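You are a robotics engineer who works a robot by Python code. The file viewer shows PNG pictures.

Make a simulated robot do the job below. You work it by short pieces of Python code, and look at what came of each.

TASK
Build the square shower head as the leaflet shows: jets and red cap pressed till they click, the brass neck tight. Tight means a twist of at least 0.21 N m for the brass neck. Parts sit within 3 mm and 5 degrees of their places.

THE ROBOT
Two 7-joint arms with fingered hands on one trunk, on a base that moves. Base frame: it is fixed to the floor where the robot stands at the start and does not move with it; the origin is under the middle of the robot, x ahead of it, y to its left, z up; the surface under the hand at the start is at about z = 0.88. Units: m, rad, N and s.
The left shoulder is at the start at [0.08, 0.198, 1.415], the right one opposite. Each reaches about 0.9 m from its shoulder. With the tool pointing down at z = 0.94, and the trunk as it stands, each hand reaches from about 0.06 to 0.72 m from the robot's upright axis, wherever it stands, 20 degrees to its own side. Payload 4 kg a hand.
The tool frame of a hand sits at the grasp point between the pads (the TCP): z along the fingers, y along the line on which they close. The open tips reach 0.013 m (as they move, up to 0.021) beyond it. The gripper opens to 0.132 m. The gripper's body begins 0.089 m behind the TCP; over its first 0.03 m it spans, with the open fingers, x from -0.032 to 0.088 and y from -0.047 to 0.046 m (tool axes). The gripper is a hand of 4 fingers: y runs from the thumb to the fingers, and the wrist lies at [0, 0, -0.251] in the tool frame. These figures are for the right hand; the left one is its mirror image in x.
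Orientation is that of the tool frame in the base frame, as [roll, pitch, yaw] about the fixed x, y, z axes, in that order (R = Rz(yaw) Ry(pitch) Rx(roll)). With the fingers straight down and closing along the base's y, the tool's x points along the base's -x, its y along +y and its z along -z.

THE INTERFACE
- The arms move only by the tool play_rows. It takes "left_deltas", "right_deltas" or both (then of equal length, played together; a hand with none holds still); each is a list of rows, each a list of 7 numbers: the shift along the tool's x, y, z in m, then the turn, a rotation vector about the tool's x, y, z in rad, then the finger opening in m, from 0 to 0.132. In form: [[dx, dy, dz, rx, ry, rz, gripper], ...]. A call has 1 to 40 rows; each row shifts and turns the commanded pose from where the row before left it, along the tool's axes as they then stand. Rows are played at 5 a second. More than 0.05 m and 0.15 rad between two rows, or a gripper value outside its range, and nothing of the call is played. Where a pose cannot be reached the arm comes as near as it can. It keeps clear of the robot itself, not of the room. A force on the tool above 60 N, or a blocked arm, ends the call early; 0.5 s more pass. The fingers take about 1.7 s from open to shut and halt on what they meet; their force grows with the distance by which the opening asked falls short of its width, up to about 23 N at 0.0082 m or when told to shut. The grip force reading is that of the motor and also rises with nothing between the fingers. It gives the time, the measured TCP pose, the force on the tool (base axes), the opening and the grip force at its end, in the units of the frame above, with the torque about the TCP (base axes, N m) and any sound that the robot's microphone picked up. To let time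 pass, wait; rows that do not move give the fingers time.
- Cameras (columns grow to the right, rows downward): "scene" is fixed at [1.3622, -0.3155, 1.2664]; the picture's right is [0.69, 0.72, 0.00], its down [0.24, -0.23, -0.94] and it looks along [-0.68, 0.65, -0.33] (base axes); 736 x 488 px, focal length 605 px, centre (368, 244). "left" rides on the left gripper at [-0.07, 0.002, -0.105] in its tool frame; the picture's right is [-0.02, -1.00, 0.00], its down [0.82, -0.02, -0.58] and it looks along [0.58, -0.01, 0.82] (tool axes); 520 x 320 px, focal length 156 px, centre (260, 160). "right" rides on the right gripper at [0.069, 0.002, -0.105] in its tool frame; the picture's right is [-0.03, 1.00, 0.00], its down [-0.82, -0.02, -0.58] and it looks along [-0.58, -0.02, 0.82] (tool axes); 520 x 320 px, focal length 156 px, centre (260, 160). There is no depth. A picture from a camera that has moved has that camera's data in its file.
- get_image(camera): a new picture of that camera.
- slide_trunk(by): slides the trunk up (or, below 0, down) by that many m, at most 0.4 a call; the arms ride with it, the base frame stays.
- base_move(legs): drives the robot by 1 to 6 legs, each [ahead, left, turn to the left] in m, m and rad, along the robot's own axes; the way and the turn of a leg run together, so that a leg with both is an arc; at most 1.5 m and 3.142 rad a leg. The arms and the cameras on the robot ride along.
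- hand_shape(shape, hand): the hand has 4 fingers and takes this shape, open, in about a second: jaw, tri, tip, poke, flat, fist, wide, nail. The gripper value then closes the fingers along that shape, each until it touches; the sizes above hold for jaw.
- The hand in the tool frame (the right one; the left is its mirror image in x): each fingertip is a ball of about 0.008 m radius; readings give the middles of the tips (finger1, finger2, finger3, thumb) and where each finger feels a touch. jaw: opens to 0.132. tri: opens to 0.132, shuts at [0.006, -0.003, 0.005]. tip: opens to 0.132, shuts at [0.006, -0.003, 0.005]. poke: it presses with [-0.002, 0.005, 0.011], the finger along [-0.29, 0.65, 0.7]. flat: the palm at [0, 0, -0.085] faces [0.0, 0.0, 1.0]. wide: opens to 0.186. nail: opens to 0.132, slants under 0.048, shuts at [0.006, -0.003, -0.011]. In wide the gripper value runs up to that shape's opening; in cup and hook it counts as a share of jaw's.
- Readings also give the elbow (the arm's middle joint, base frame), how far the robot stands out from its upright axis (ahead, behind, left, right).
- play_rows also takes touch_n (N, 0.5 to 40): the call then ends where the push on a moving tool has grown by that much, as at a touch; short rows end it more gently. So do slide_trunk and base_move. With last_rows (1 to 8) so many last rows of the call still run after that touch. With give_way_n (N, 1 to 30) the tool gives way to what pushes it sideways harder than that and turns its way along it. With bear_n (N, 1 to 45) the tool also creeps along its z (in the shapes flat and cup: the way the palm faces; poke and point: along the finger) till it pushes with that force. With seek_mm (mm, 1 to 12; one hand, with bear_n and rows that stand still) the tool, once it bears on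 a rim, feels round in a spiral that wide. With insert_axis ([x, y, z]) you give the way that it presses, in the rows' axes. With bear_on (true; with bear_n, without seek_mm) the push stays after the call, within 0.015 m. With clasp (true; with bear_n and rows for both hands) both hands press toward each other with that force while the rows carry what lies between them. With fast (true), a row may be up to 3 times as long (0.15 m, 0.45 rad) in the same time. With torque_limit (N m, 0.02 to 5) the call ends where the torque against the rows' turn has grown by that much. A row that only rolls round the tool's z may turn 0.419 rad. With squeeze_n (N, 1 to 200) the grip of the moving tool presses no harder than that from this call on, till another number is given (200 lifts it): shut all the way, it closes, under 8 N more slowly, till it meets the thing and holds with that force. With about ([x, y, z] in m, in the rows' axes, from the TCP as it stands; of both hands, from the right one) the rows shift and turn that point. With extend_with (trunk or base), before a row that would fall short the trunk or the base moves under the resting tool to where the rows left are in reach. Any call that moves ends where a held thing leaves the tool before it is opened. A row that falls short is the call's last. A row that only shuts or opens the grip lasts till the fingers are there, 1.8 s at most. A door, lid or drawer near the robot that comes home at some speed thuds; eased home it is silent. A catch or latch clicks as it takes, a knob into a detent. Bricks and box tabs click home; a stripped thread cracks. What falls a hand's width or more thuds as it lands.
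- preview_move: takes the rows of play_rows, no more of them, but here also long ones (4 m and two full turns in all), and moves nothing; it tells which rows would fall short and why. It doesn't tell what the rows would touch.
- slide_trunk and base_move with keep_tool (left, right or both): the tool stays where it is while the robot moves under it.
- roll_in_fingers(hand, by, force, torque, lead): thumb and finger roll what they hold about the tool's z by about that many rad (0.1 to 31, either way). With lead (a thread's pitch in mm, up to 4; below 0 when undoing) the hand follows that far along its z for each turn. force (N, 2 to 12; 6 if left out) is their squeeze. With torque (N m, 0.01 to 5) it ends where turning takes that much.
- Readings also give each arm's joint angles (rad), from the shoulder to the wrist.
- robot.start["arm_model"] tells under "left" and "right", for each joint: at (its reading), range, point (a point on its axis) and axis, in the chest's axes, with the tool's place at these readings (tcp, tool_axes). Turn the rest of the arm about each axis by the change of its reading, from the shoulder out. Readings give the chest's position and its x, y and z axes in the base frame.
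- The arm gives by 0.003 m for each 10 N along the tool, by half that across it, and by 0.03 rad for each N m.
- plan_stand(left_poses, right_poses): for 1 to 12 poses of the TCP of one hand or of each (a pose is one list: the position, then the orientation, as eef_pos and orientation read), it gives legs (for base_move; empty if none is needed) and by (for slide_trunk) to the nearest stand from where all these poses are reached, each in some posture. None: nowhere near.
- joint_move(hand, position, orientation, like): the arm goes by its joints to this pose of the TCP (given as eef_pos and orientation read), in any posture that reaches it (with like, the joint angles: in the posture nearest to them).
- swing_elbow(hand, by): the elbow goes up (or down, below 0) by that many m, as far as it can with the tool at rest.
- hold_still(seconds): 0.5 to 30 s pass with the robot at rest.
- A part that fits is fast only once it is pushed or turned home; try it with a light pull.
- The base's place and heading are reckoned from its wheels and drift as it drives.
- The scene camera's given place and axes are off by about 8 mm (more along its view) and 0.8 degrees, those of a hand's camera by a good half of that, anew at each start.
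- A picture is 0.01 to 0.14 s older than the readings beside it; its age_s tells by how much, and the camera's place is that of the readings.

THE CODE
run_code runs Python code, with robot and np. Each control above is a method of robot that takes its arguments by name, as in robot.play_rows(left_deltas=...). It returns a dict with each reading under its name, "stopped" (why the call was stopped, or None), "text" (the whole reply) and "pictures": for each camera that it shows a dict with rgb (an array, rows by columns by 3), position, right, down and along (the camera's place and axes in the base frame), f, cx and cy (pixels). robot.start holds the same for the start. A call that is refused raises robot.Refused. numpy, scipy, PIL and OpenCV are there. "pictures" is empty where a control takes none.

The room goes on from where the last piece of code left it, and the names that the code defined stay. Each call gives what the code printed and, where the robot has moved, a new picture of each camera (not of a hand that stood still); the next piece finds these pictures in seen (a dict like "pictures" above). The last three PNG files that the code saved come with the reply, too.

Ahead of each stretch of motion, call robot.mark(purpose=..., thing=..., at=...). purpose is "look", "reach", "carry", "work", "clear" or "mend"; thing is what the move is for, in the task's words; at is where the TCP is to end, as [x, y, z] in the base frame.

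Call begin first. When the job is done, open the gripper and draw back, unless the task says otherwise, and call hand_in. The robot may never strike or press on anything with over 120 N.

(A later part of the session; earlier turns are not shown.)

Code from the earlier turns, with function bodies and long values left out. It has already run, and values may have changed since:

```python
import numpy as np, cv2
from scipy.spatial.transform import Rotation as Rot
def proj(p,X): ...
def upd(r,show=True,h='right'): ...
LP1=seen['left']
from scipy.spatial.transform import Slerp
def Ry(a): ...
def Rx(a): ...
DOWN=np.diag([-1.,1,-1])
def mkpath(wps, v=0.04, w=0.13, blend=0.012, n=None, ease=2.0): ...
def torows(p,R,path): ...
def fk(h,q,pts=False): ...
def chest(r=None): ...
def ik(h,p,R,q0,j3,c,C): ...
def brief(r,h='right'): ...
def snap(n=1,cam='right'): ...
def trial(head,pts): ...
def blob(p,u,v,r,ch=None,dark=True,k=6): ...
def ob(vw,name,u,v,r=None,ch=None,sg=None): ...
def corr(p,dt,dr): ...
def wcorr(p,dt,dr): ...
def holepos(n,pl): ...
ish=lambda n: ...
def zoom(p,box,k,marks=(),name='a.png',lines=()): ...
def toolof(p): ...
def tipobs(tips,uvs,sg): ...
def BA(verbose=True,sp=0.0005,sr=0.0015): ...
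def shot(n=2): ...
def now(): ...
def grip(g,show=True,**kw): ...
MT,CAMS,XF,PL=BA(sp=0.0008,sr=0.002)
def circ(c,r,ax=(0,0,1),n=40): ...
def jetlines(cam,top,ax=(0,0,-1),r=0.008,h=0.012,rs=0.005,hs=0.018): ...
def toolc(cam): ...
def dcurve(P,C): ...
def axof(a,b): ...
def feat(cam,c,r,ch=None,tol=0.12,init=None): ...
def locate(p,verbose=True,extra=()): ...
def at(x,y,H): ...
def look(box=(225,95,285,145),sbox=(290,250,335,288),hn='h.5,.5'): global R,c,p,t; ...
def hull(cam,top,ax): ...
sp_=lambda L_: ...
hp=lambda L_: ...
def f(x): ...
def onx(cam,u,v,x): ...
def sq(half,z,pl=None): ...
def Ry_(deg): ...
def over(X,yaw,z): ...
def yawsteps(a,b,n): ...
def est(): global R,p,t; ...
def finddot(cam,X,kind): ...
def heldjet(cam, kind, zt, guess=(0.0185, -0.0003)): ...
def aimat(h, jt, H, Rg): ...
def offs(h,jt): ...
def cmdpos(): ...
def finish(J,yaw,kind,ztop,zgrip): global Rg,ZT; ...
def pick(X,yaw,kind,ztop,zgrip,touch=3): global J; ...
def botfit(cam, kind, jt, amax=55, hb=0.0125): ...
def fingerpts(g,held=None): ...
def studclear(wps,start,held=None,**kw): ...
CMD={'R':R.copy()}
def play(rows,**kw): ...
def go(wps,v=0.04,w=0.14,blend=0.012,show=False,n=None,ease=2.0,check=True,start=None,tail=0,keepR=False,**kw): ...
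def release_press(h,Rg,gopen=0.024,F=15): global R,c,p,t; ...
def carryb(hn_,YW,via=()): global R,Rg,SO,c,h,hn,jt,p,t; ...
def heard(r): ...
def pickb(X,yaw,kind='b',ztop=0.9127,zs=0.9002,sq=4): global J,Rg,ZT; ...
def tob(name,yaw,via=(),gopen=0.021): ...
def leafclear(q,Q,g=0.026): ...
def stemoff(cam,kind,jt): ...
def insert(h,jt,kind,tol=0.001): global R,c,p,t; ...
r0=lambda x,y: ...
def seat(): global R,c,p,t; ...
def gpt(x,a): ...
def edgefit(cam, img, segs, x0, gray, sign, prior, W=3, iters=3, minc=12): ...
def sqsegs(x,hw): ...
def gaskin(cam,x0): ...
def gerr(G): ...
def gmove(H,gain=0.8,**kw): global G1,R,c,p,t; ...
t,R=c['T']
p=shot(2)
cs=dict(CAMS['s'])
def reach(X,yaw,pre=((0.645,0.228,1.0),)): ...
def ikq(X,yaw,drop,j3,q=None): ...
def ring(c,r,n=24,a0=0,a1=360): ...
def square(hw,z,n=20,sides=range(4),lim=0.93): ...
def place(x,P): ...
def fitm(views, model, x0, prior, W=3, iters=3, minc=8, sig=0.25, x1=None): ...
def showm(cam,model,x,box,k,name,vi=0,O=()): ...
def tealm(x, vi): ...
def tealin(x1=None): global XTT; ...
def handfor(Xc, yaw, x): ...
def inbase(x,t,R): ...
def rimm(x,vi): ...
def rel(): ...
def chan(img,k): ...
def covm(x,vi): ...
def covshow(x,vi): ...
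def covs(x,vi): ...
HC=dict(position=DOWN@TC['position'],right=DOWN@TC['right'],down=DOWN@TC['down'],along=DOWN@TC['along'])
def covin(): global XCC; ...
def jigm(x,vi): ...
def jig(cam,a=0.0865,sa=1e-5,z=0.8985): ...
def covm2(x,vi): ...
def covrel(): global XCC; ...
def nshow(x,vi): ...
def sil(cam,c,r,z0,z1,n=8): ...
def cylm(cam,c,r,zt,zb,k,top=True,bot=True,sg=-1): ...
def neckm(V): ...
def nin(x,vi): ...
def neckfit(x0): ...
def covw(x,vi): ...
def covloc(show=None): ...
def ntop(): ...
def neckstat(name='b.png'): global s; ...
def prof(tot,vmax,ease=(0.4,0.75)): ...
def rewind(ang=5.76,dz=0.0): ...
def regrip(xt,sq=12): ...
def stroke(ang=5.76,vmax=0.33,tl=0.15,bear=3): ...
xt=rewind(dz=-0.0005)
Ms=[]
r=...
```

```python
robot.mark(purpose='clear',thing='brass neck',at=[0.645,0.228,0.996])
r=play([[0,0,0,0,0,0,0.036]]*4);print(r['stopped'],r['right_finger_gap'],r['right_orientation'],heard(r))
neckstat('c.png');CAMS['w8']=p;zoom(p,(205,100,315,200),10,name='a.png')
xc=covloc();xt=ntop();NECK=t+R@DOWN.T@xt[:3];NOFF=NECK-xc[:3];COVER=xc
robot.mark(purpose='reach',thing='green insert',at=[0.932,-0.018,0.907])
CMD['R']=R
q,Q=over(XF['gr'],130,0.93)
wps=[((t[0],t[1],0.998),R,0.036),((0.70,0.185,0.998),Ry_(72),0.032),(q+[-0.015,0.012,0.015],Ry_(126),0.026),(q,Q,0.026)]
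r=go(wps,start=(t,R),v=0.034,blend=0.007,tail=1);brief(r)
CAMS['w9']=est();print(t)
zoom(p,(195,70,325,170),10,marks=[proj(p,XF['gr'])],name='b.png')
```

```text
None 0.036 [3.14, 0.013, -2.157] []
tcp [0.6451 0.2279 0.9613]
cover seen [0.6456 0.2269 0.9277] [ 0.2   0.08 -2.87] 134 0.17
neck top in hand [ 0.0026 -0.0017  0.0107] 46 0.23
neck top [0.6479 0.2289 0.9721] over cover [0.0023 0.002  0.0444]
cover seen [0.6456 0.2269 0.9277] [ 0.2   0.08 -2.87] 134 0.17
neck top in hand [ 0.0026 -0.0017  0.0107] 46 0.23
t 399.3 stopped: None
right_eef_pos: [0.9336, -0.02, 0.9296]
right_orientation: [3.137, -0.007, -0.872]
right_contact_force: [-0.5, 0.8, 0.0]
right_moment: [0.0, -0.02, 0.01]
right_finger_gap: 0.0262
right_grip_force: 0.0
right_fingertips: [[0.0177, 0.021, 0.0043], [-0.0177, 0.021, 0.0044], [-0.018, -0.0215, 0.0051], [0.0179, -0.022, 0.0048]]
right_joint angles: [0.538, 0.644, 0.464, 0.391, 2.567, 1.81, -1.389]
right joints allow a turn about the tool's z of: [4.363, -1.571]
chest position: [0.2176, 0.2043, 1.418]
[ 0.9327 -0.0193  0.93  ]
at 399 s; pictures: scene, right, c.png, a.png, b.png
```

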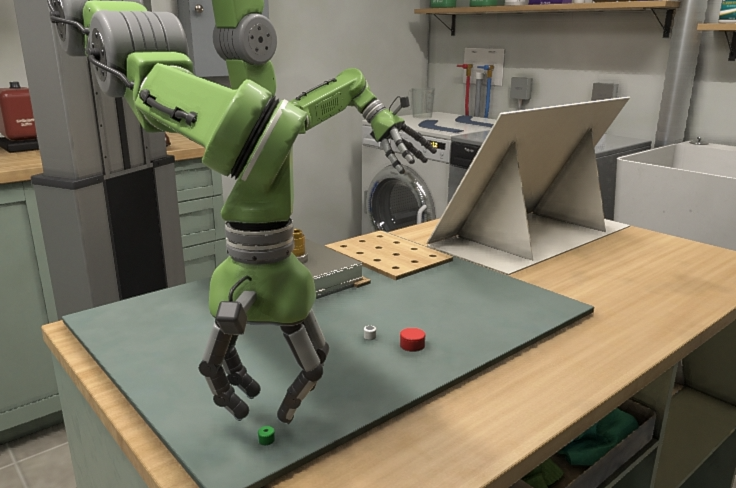

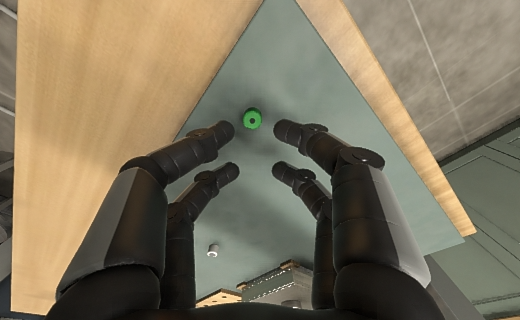

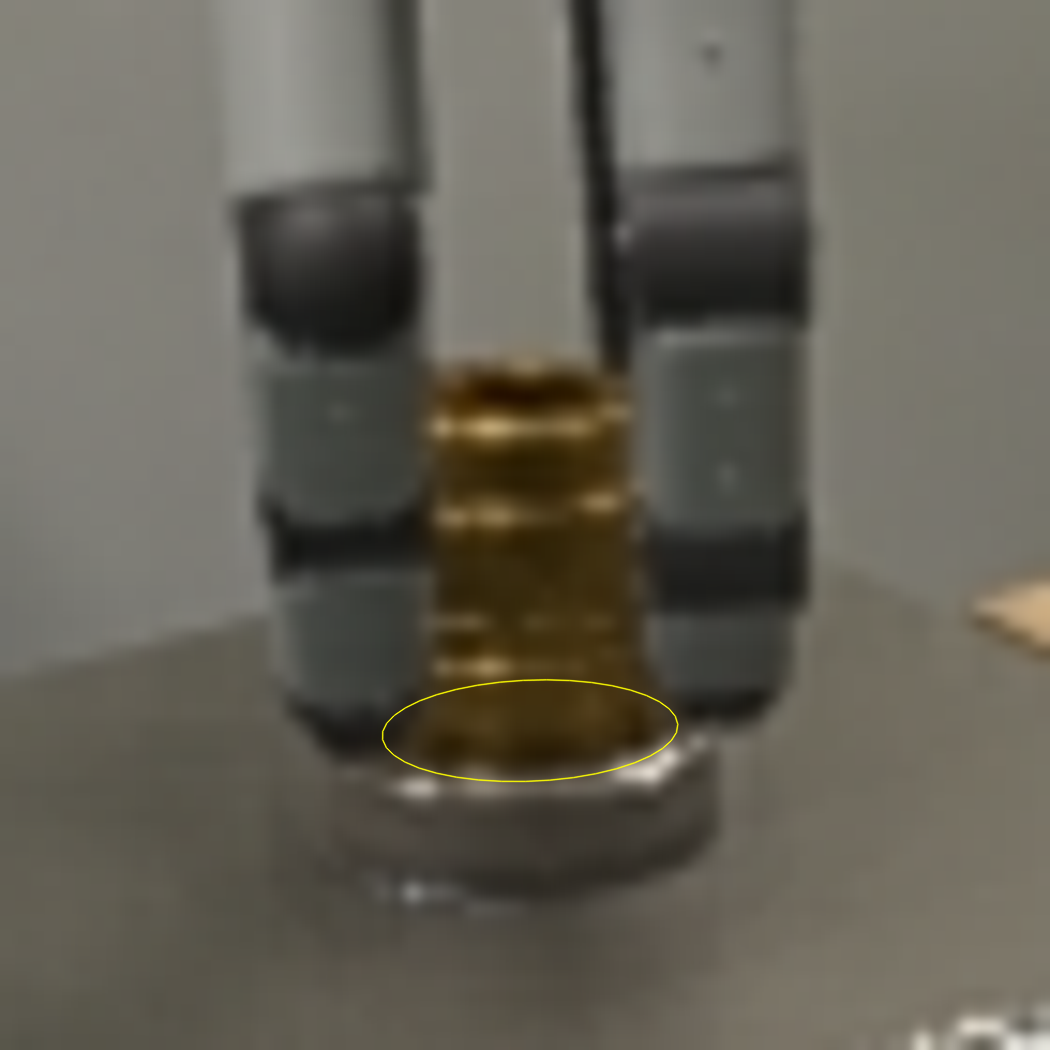

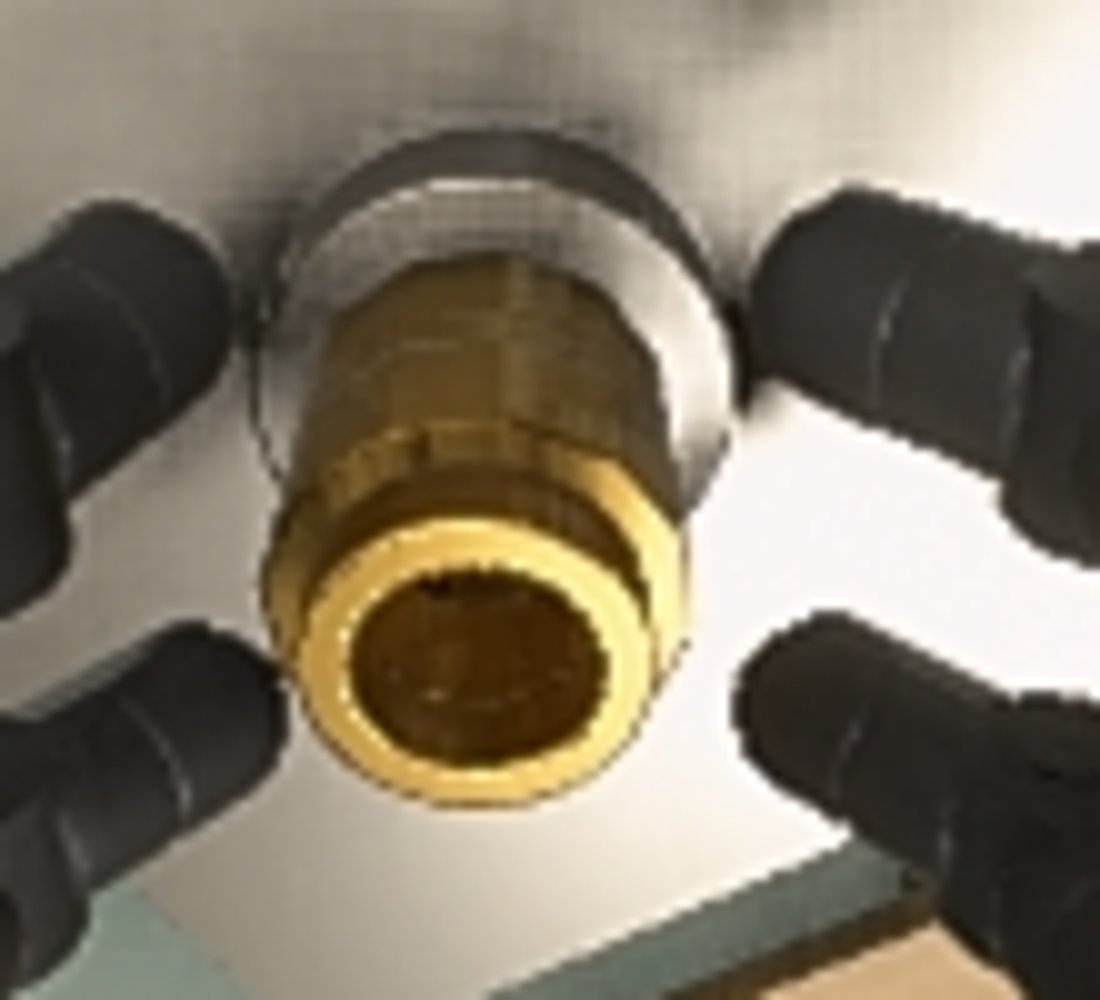

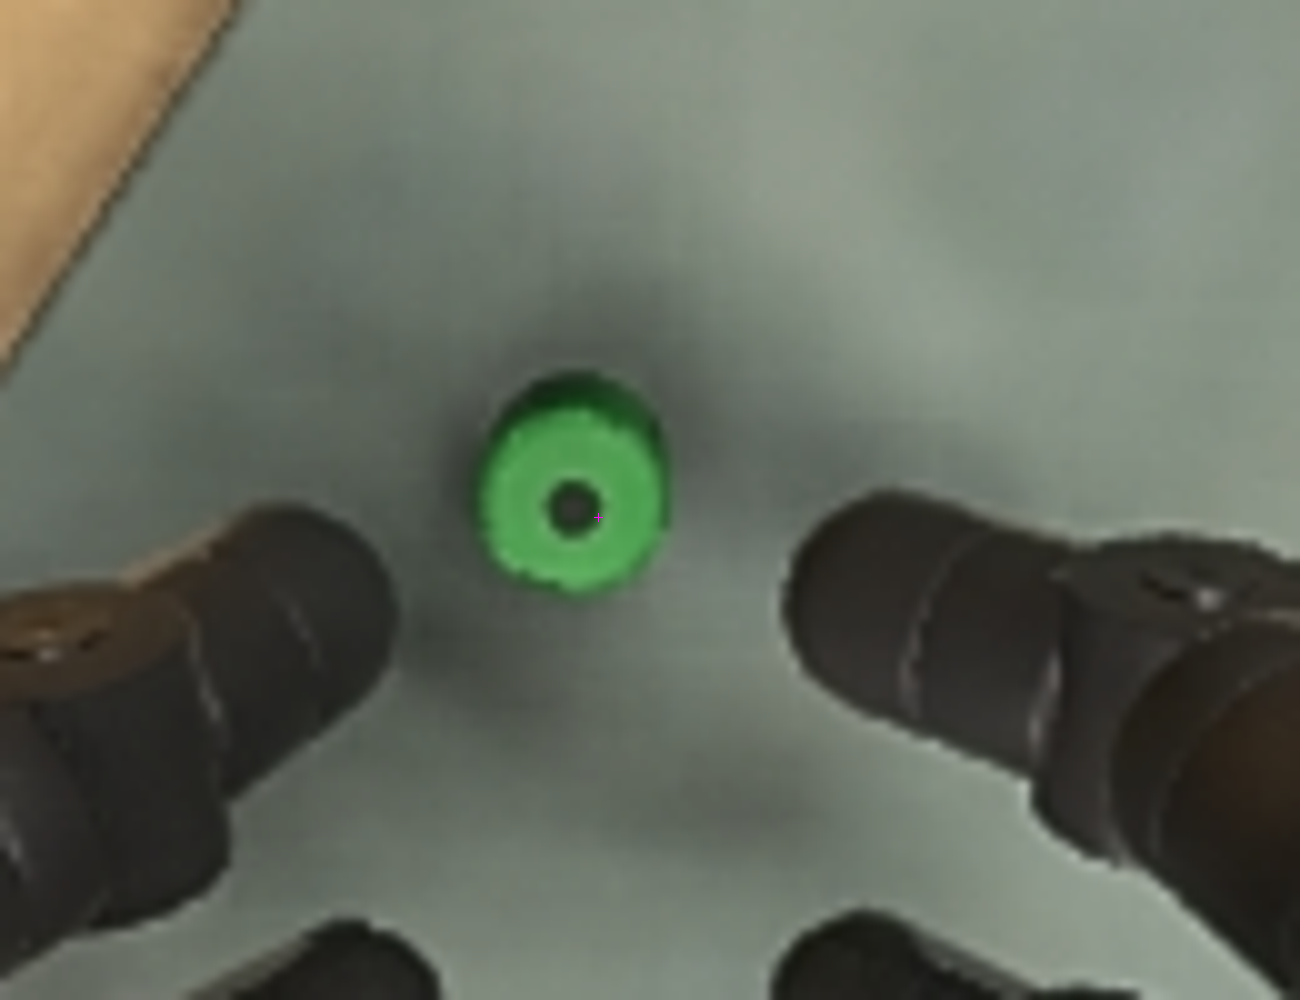

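```python
NOFF=np.array([0.0010,0.0006,0.0474])
s=dict(cs);s['rgb']=snap(5,'scene')['rgb']
V=[p,s]
def grm(V):
    def m(x,vi):
        M=cylm(V[vi],x[:3],x[6],0,-x[7],'green')+[(*ring([0,0,0],x[8],16),'green',1)];return M
    return m
xg,n,e,O=fitm(V,grm(V),[0.9455,-0.031,0.904,0,0,0,0.0077,0.0105,0.0022],[.003,.003,.002,1e-5,1e-5,1e-5,.001,.002,.0005],W=3,iters=4);print(xg.round(4),n,e)
gs=lambda x,vi:[ring([0,0,0],x[6],24),ring([0,0,-x[7]],x[6],24),ring([0,0,0],x[8],8)]
showm(p,gs,xg,(232,98,272,138),24,'a.png');showm(s,gs,xg,(250,418,285,452),28,'b.png')
print(type(LP1), LP1.keys() if isinstance(LP1,dict) else '')
```

```text
[ 0.9459 -0.0323  0.9053 -0.     -0.      0.      0.0077  0.0012  0.002 ] 110 0.26
<class 'dict'> dict_keys(['position', 'right', 'down', 'along', 'f', 'cx', 'cy', 'age_s', 'rgb'])
at 399 s; pictures: a.png, b.png
```

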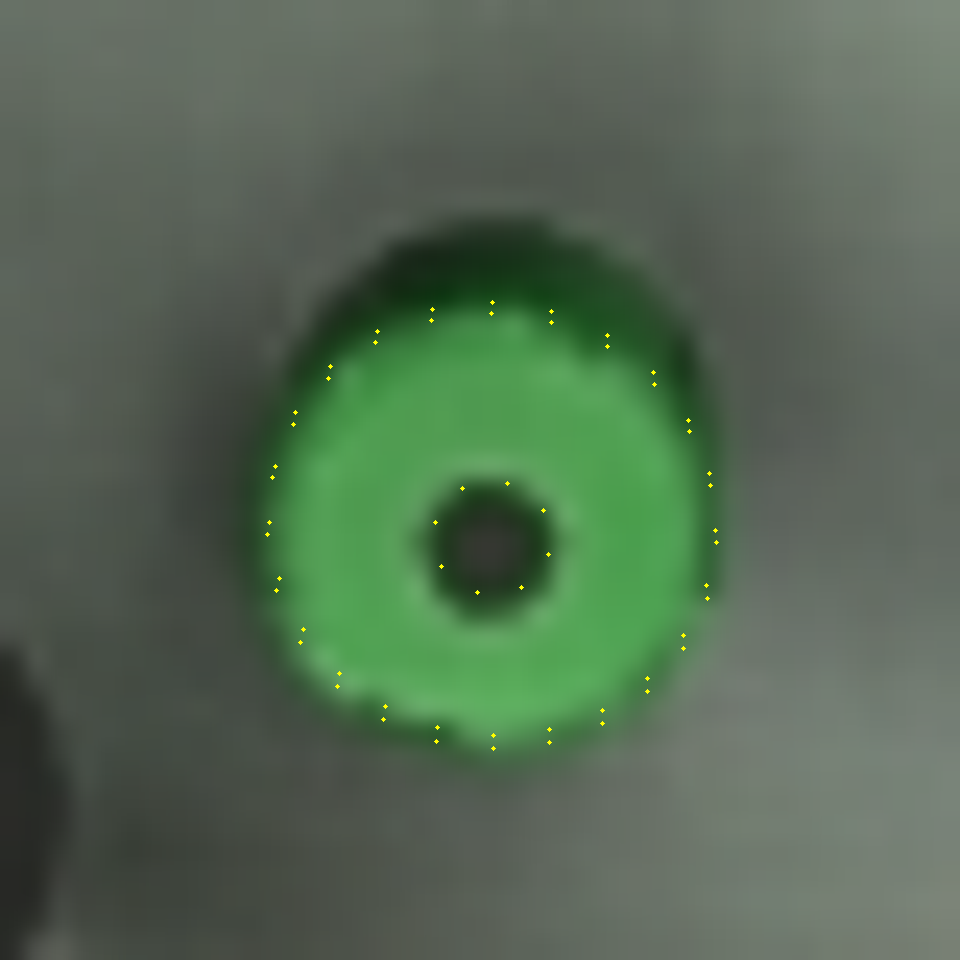

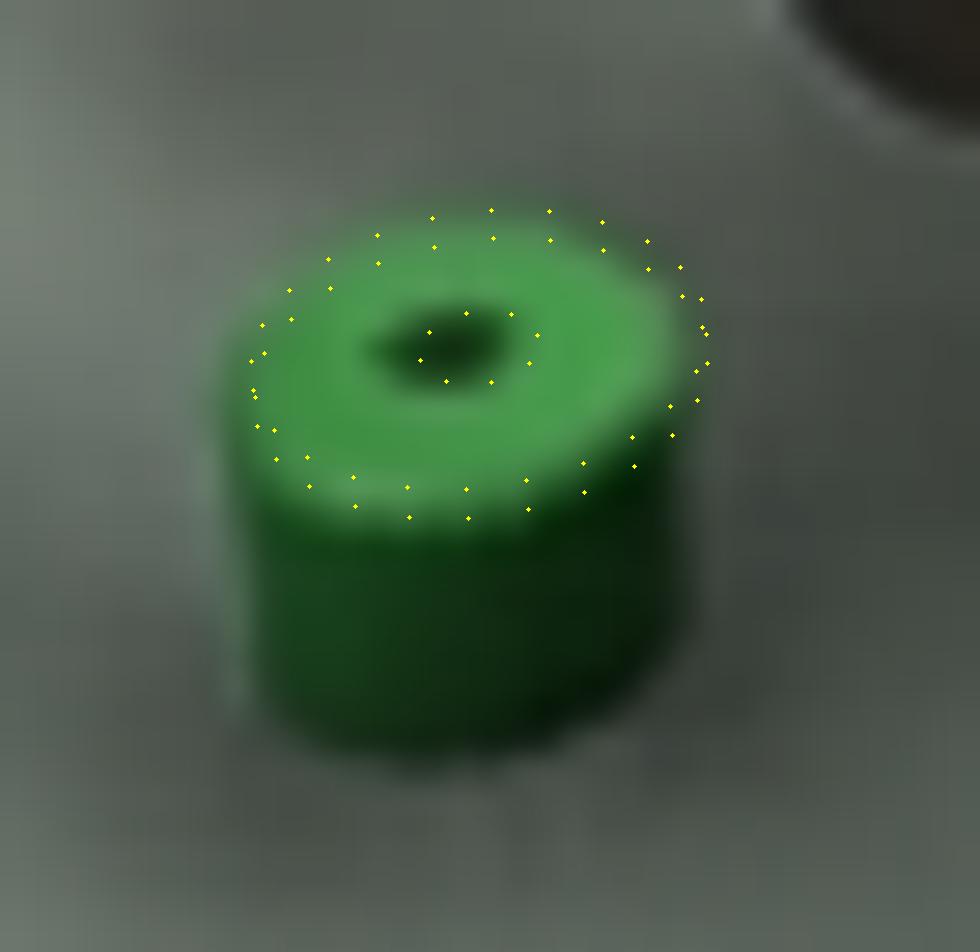

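```python
CMD['R']=Slerp([0,1],Rot.from_matrix([CMD['R'],R])) (0.5).as_matrix()
q,Q=over((0.9457,-0.0321),130,0.9082)
r=go([(q+[0,0,0.012],Q,0.026),(q,Q,0.025)],start=(t,R),v=0.007,blend=0.002,tail=2);brief(r)
def smallin(x0,kind,zs=0.002):
    est();cam=dict(p);cam.update(HC)
    if kind=='g': m=lambda x,vi:[(*ring([0,0,0],0.0023,16),'lum',1),(*ring([0,0,0],0.0076,10,-55,55),'green',-1),(*ring([0,0,0],0.0076,10,125,235),'lum',-1)]
    if kind=='w': m=lambda x,vi:[(*ring([0,0,0],WH[0],24),'lum',1),(*ring([0,0,0],WH[1],10,-55,55),'lum',-1),(*ring([0,0,0],WH[1],10,125,235),'lum',-1)]
    x,n,e,O=fitm([cam],m,[*x0,0,0,0],[.003,.003,zs,1e-4,1e-4,1e-5],W=3.5,iters=4);print('top in hand',x[:3].round(4),n,e);showm(cam,m,x,(225,100,285,160),16,'a.png');return x[:3]
est();xh=smallin([-0.018,0,0.9045-t[2]],'g',0.0004);print(t)
s=dict(cs);s['rgb']=snap(4,'scene')['rgb'];zoom(s,(225,400,310,460),14,name='b.png')
```

```text
t 401.1 stopped: None
right_eef_pos: [0.932, -0.0176, 0.9109]
right_orientation: [3.138, 0.004, -0.872]
right_contact_force: [0.3, 1.0, -0.4]
right_mean force: [-0.09, 0.01, -0.18]
right_moment: [-0.02, 0.02, -0.01]
right_finger_gap: 0.0248
right_grip_force: 0.1
right_fingertips: [[0.0177, 0.021, 0.0043], [-0.0179, 0.0201, 0.005], [-0.018, -0.0209, 0.0054], [0.018, -0.0204, 0.0049]]
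right_joint angles: [0.538, 0.693, 0.374, 0.375, 2.608, 1.737, -1.356]
right joints allow a turn about the tool's z of: [4.363, -1.571]
chest position: [0.2176, 0.2043, 1.418]
top in hand [-0.0197 -0.0009 -0.0055] 36 0.21
[ 0.9317 -0.0169  0.91  ]
at 401 s; pictures: scene, right, a.png, b.png
```

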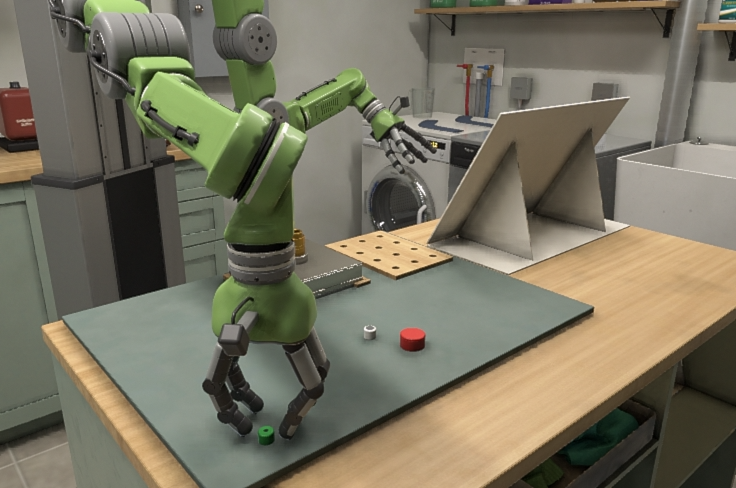

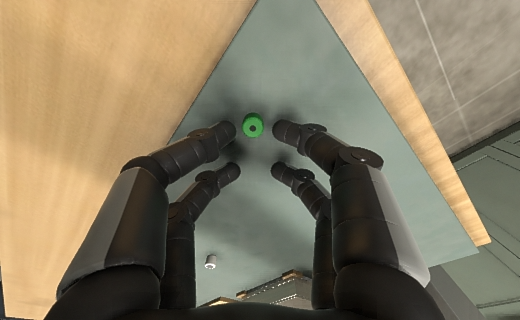

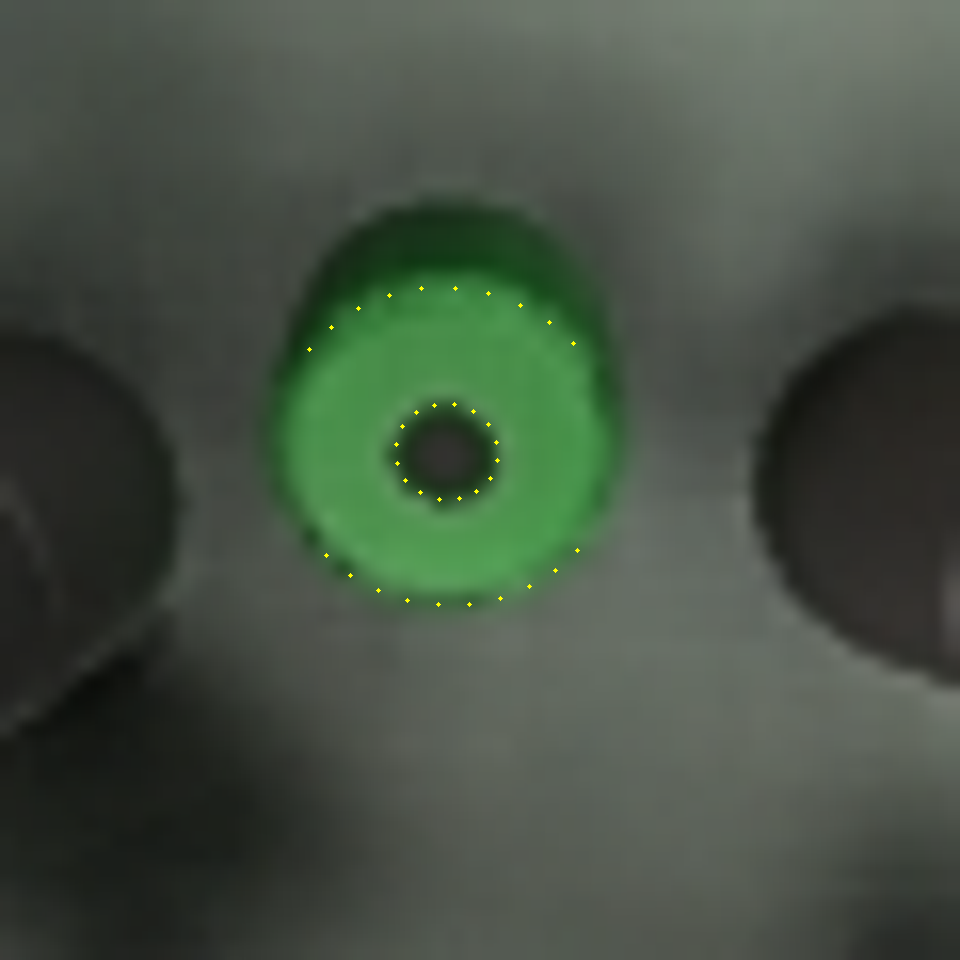

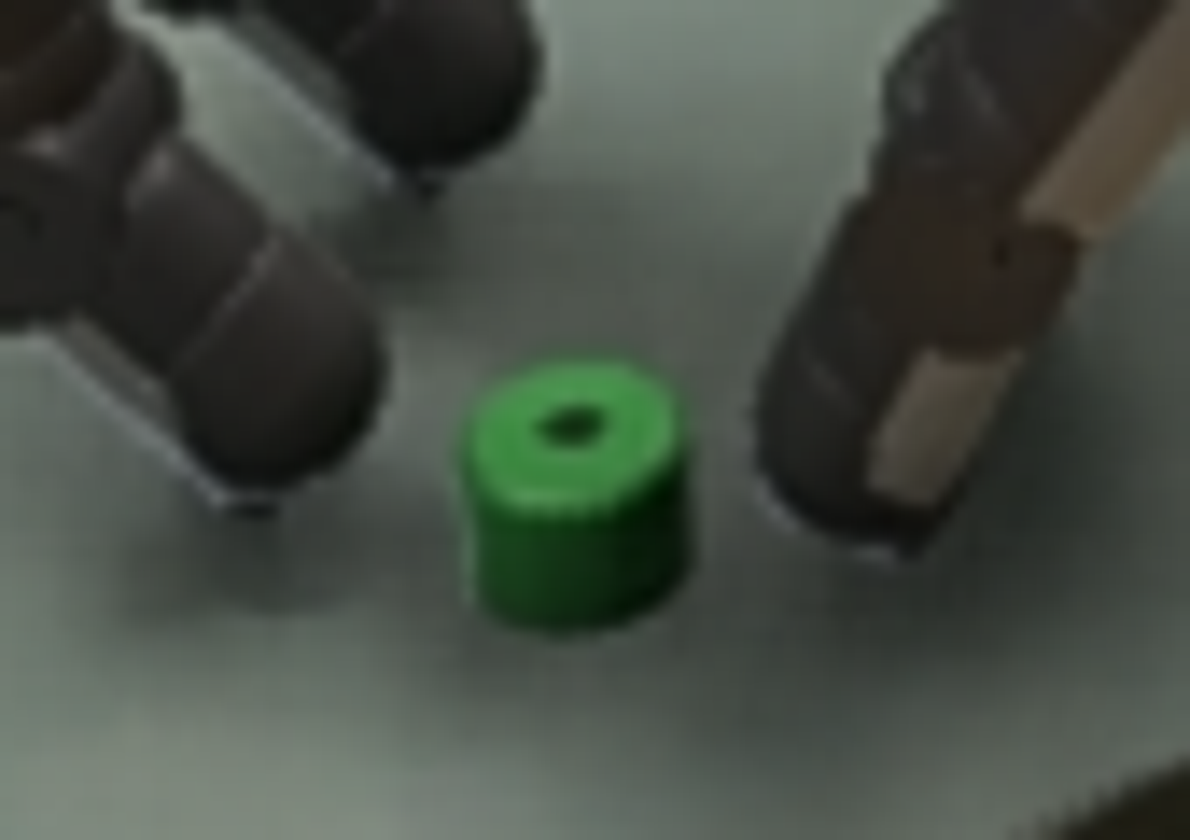

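```python
rows=[[0.001,-0.0004,0.001,0,0,0,0.025],[0.0007,-0.0002,0.001,0,0,0,0.025],[0,0,0.0008,0,0,0,0.025],[0,0,0.0006,0,0,0,0.025],[0,0,0,0,0,0,0.025],[0,0,0,0,0,0,0.025]]
r=play(rows,touch_n=2.0);brief(r)
est();xh=smallin([-0.018,0,0.9045-t[2]],'g',0.0004);print(t)
s=dict(cs);s['rgb']=snap(4,'scene')['rgb'];zoom(s,(225,400,310,460),14,name='b.png')
```

```text
t 402.5 stopped: None
right_eef_pos: [0.9346, -0.0171, 0.9088]
right_orientation: [3.138, 0.004, -0.872]
right_contact_force: [0.1, -0.3, -0.4]
right_mean force: [-0.58, -0.41, -0.34]
right_moment: [0.0, 0.02, -0.01]
right_finger_gap: 0.0248
right_grip_force: 0.1
right_fingertips: [[0.0177, 0.021, 0.0043], [-0.0179, 0.0201, 0.005], [-0.018, -0.0209, 0.0054], [0.018, -0.0204, 0.0049]]
right_joint angles: [0.538, 0.721, 0.339, 0.365, 2.618, 1.714, -1.347]
right joints allow a turn about the tool's z of: [4.363, -1.745]
chest position: [0.2176, 0.2043, 1.418]
top in hand [-0.0178  0.0002 -0.0031] 36 0.2
[ 0.9338 -0.0173  0.9079]
at 403 s; pictures: scene, right, a.png, b.png
```

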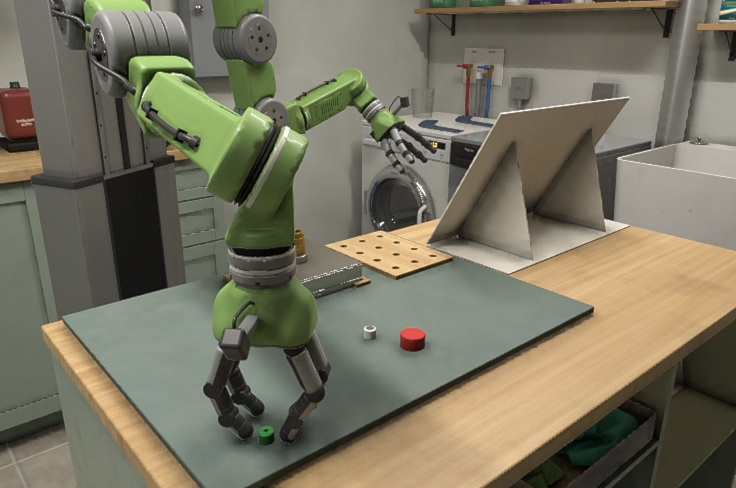

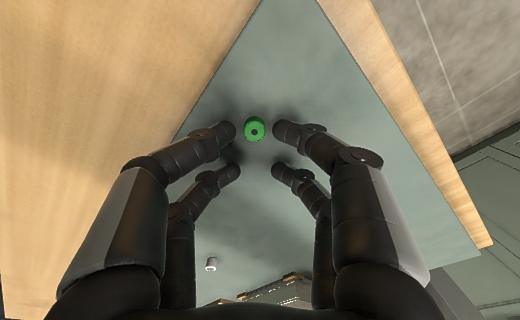

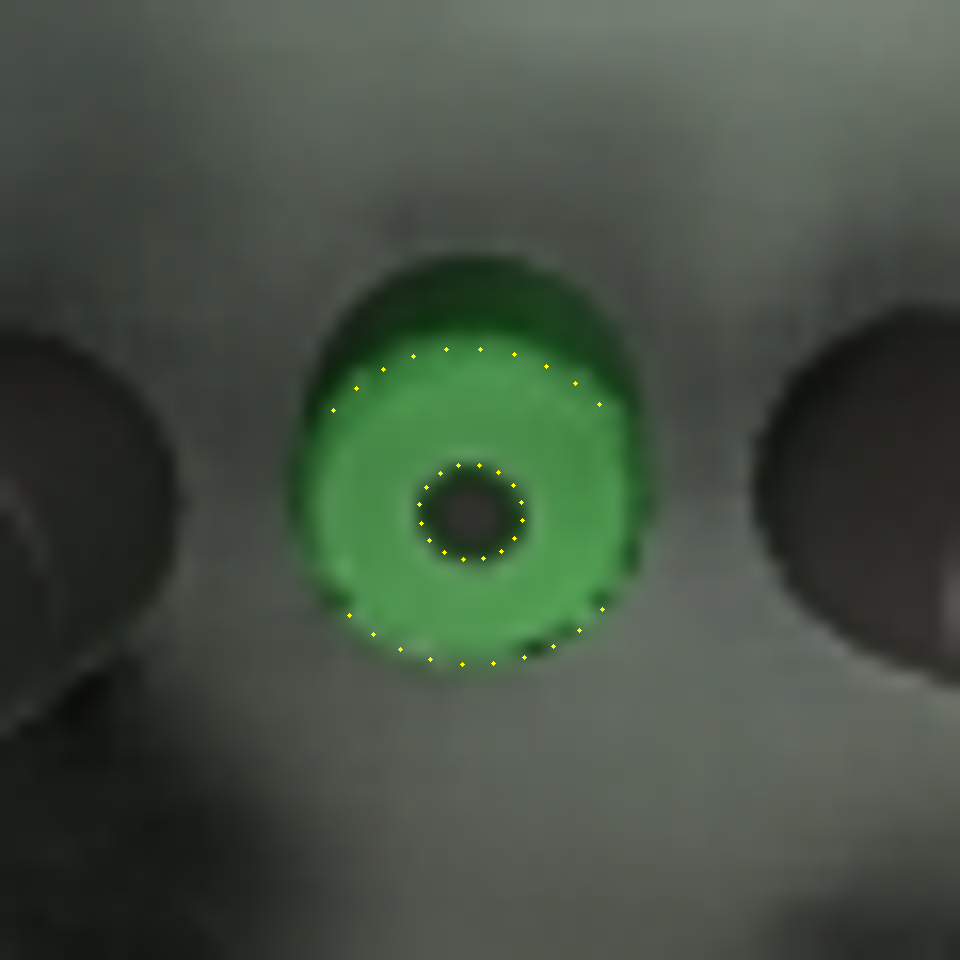

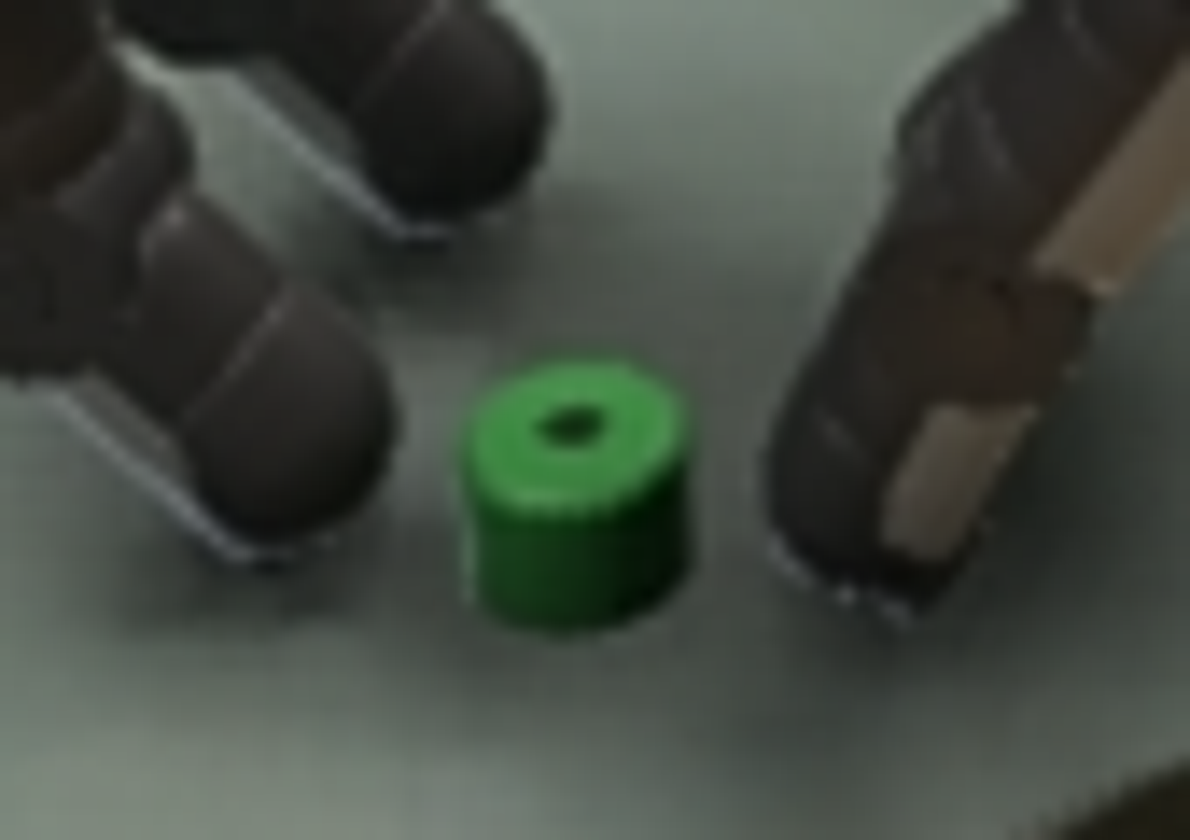

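```python
rows=[[0,0,0.0008,0,0,0,0.022],[0,0,0.0005,0,0,0,0.02],[0,0,0,0,0,0,0.0]]+[[0,0,0,0,0,0,0.0]]*4
r=play(rows,squeeze_n=4);brief(r)
est();xh=smallin([-0.018,0,-0.0022],'g',0.0005);print(t)
s=dict(cs);s['rgb']=snap(4,'scene')['rgb'];zoom(s,(225,400,310,460),14,name='b.png')
```

```text
t 404.3 stopped: None
right_eef_pos: [0.9343, -0.0187, 0.906]
right_orientation: [3.138, 0.002, -0.872]
right_contact_force: [1.0, 0.0, 1.9]
right_mean force: [0.29, -0.07, 2.15]
right_moment: [0.0, -0.08, 0.03]
right_finger_gap: 0.0082
right_grip_force: 3.6
right_fingertips: [[0.018, 0.0139, 0.0043], [-0.018, 0.0058, 0.0043], [-0.0185, -0.0058, 0.0038], [0.0183, -0.0138, 0.005]]
right_touch: [[0.0194, 0.0082, 0.0045], -, -, [0.0185, -0.0116, 0.0083]]
right_joint angles: [0.539, 0.723, 0.333, 0.365, 2.621, 1.709, -1.346]
right joints allow a turn about the tool's z of: [4.363, -1.745]
chest position: [0.2174, 0.2045, 1.418]
top in hand [-0.0169 -0.0002 -0.0021] 36 0.12
[ 0.9336 -0.0179  0.9055]
at 404 s; pictures: scene, right, a.png, b.png
```

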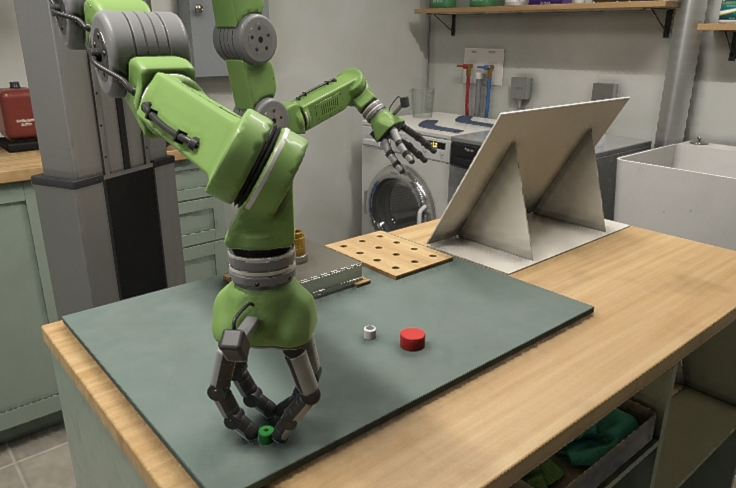

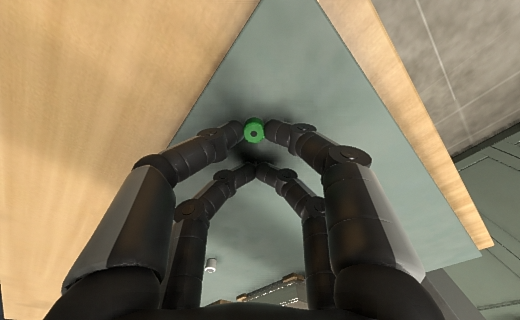

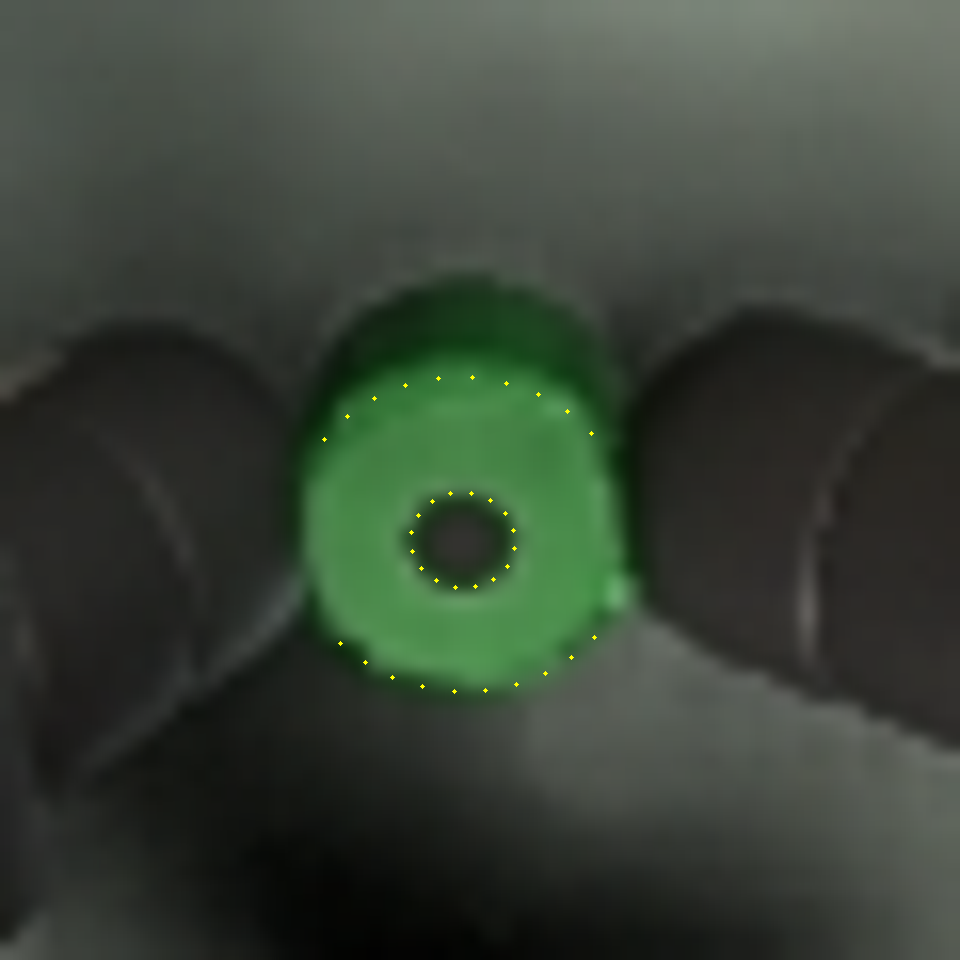

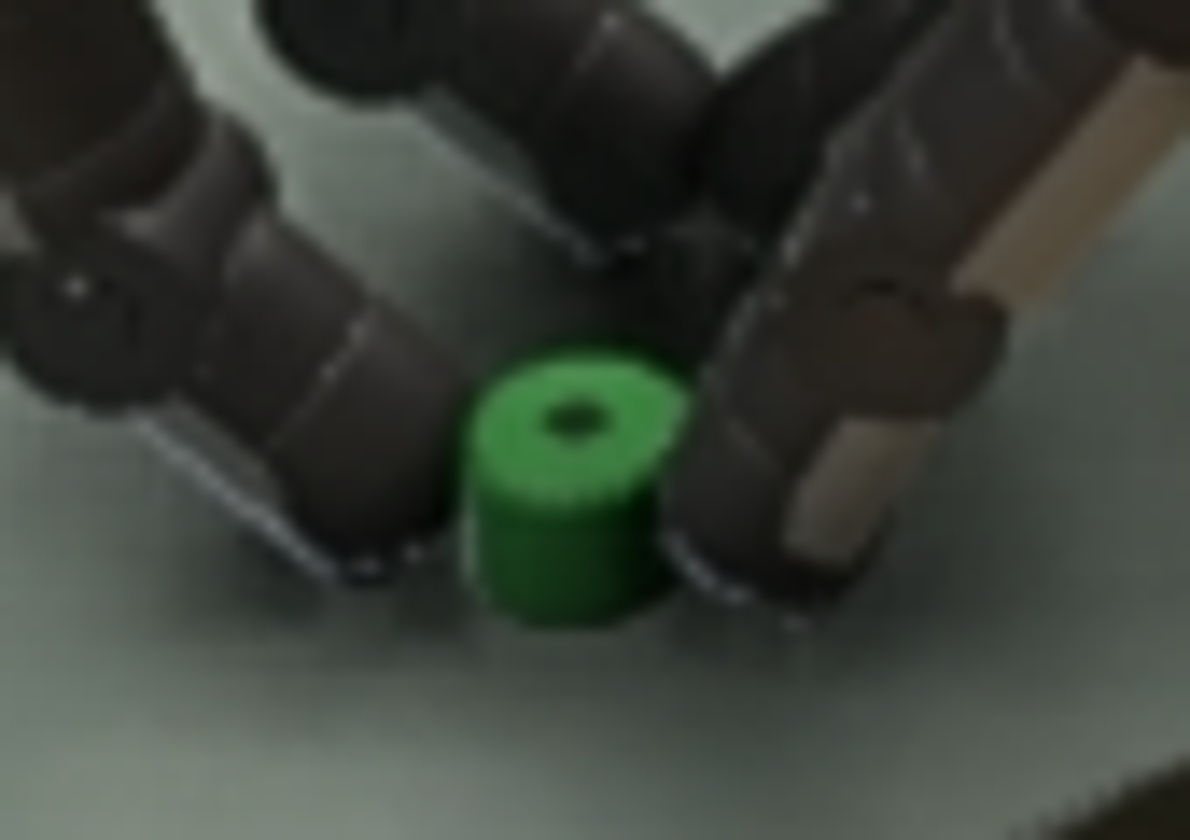

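```python
robot.mark(purpose='carry',thing='green insert',at=[0.634,0.242,0.988])
r=play([[0,0,-0.002,0,0,0,0],[0,0,-0.004,0,0,0,0],[0,0,-0.005,0,0,0,0],[0,0,-0.003,0,0,0,0]]);brief(r)
est();xh=smallin([-0.018,0,-0.0018],'g',0.0005);print(t)
s=dict(cs);s['rgb']=snap(4,'scene')['rgb'];G=t+R@DOWN.T@xh;zoom(s,(225,390,310,450),14,name='b.png',lines=[proj(s,circ(G,0.0077)),proj(s,circ(G-[0,0,0.011],0.0077))])
```

```text
t 405.6 stopped: None
right_eef_pos: [0.9339, -0.0197, 0.9181]
right_orientation: [3.138, 0.004, -0.872]
right_contact_force: [-0.6, -0.3, -0.8]
right_moment: [0.01, -0.03, -0.03]
right_finger_gap: 0.008
right_grip_force: 4.0
right_fingertips: [[0.018, 0.0139, 0.0043], [-0.018, 0.0058, 0.0043], [-0.0185, -0.0058, 0.0038], [0.0183, -0.0138, 0.005]]
right_touch: [[0.0201, 0.0076, 0.005], -, -, [0.0178, -0.0083, 0.0053]]
right_joint angles: [0.541, 0.691, 0.393, 0.375, 2.599, 1.761, -1.37]
right joints allow a turn about the tool's z of: [4.363, -1.571]
chest position: [0.2175, 0.2043, 1.418]
top in hand [-0.0172 -0.0001 -0.0015] 36 0.1
[ 0.933  -0.0193  0.9179]
at 406 s; pictures: scene, right, a.png, b.png
```

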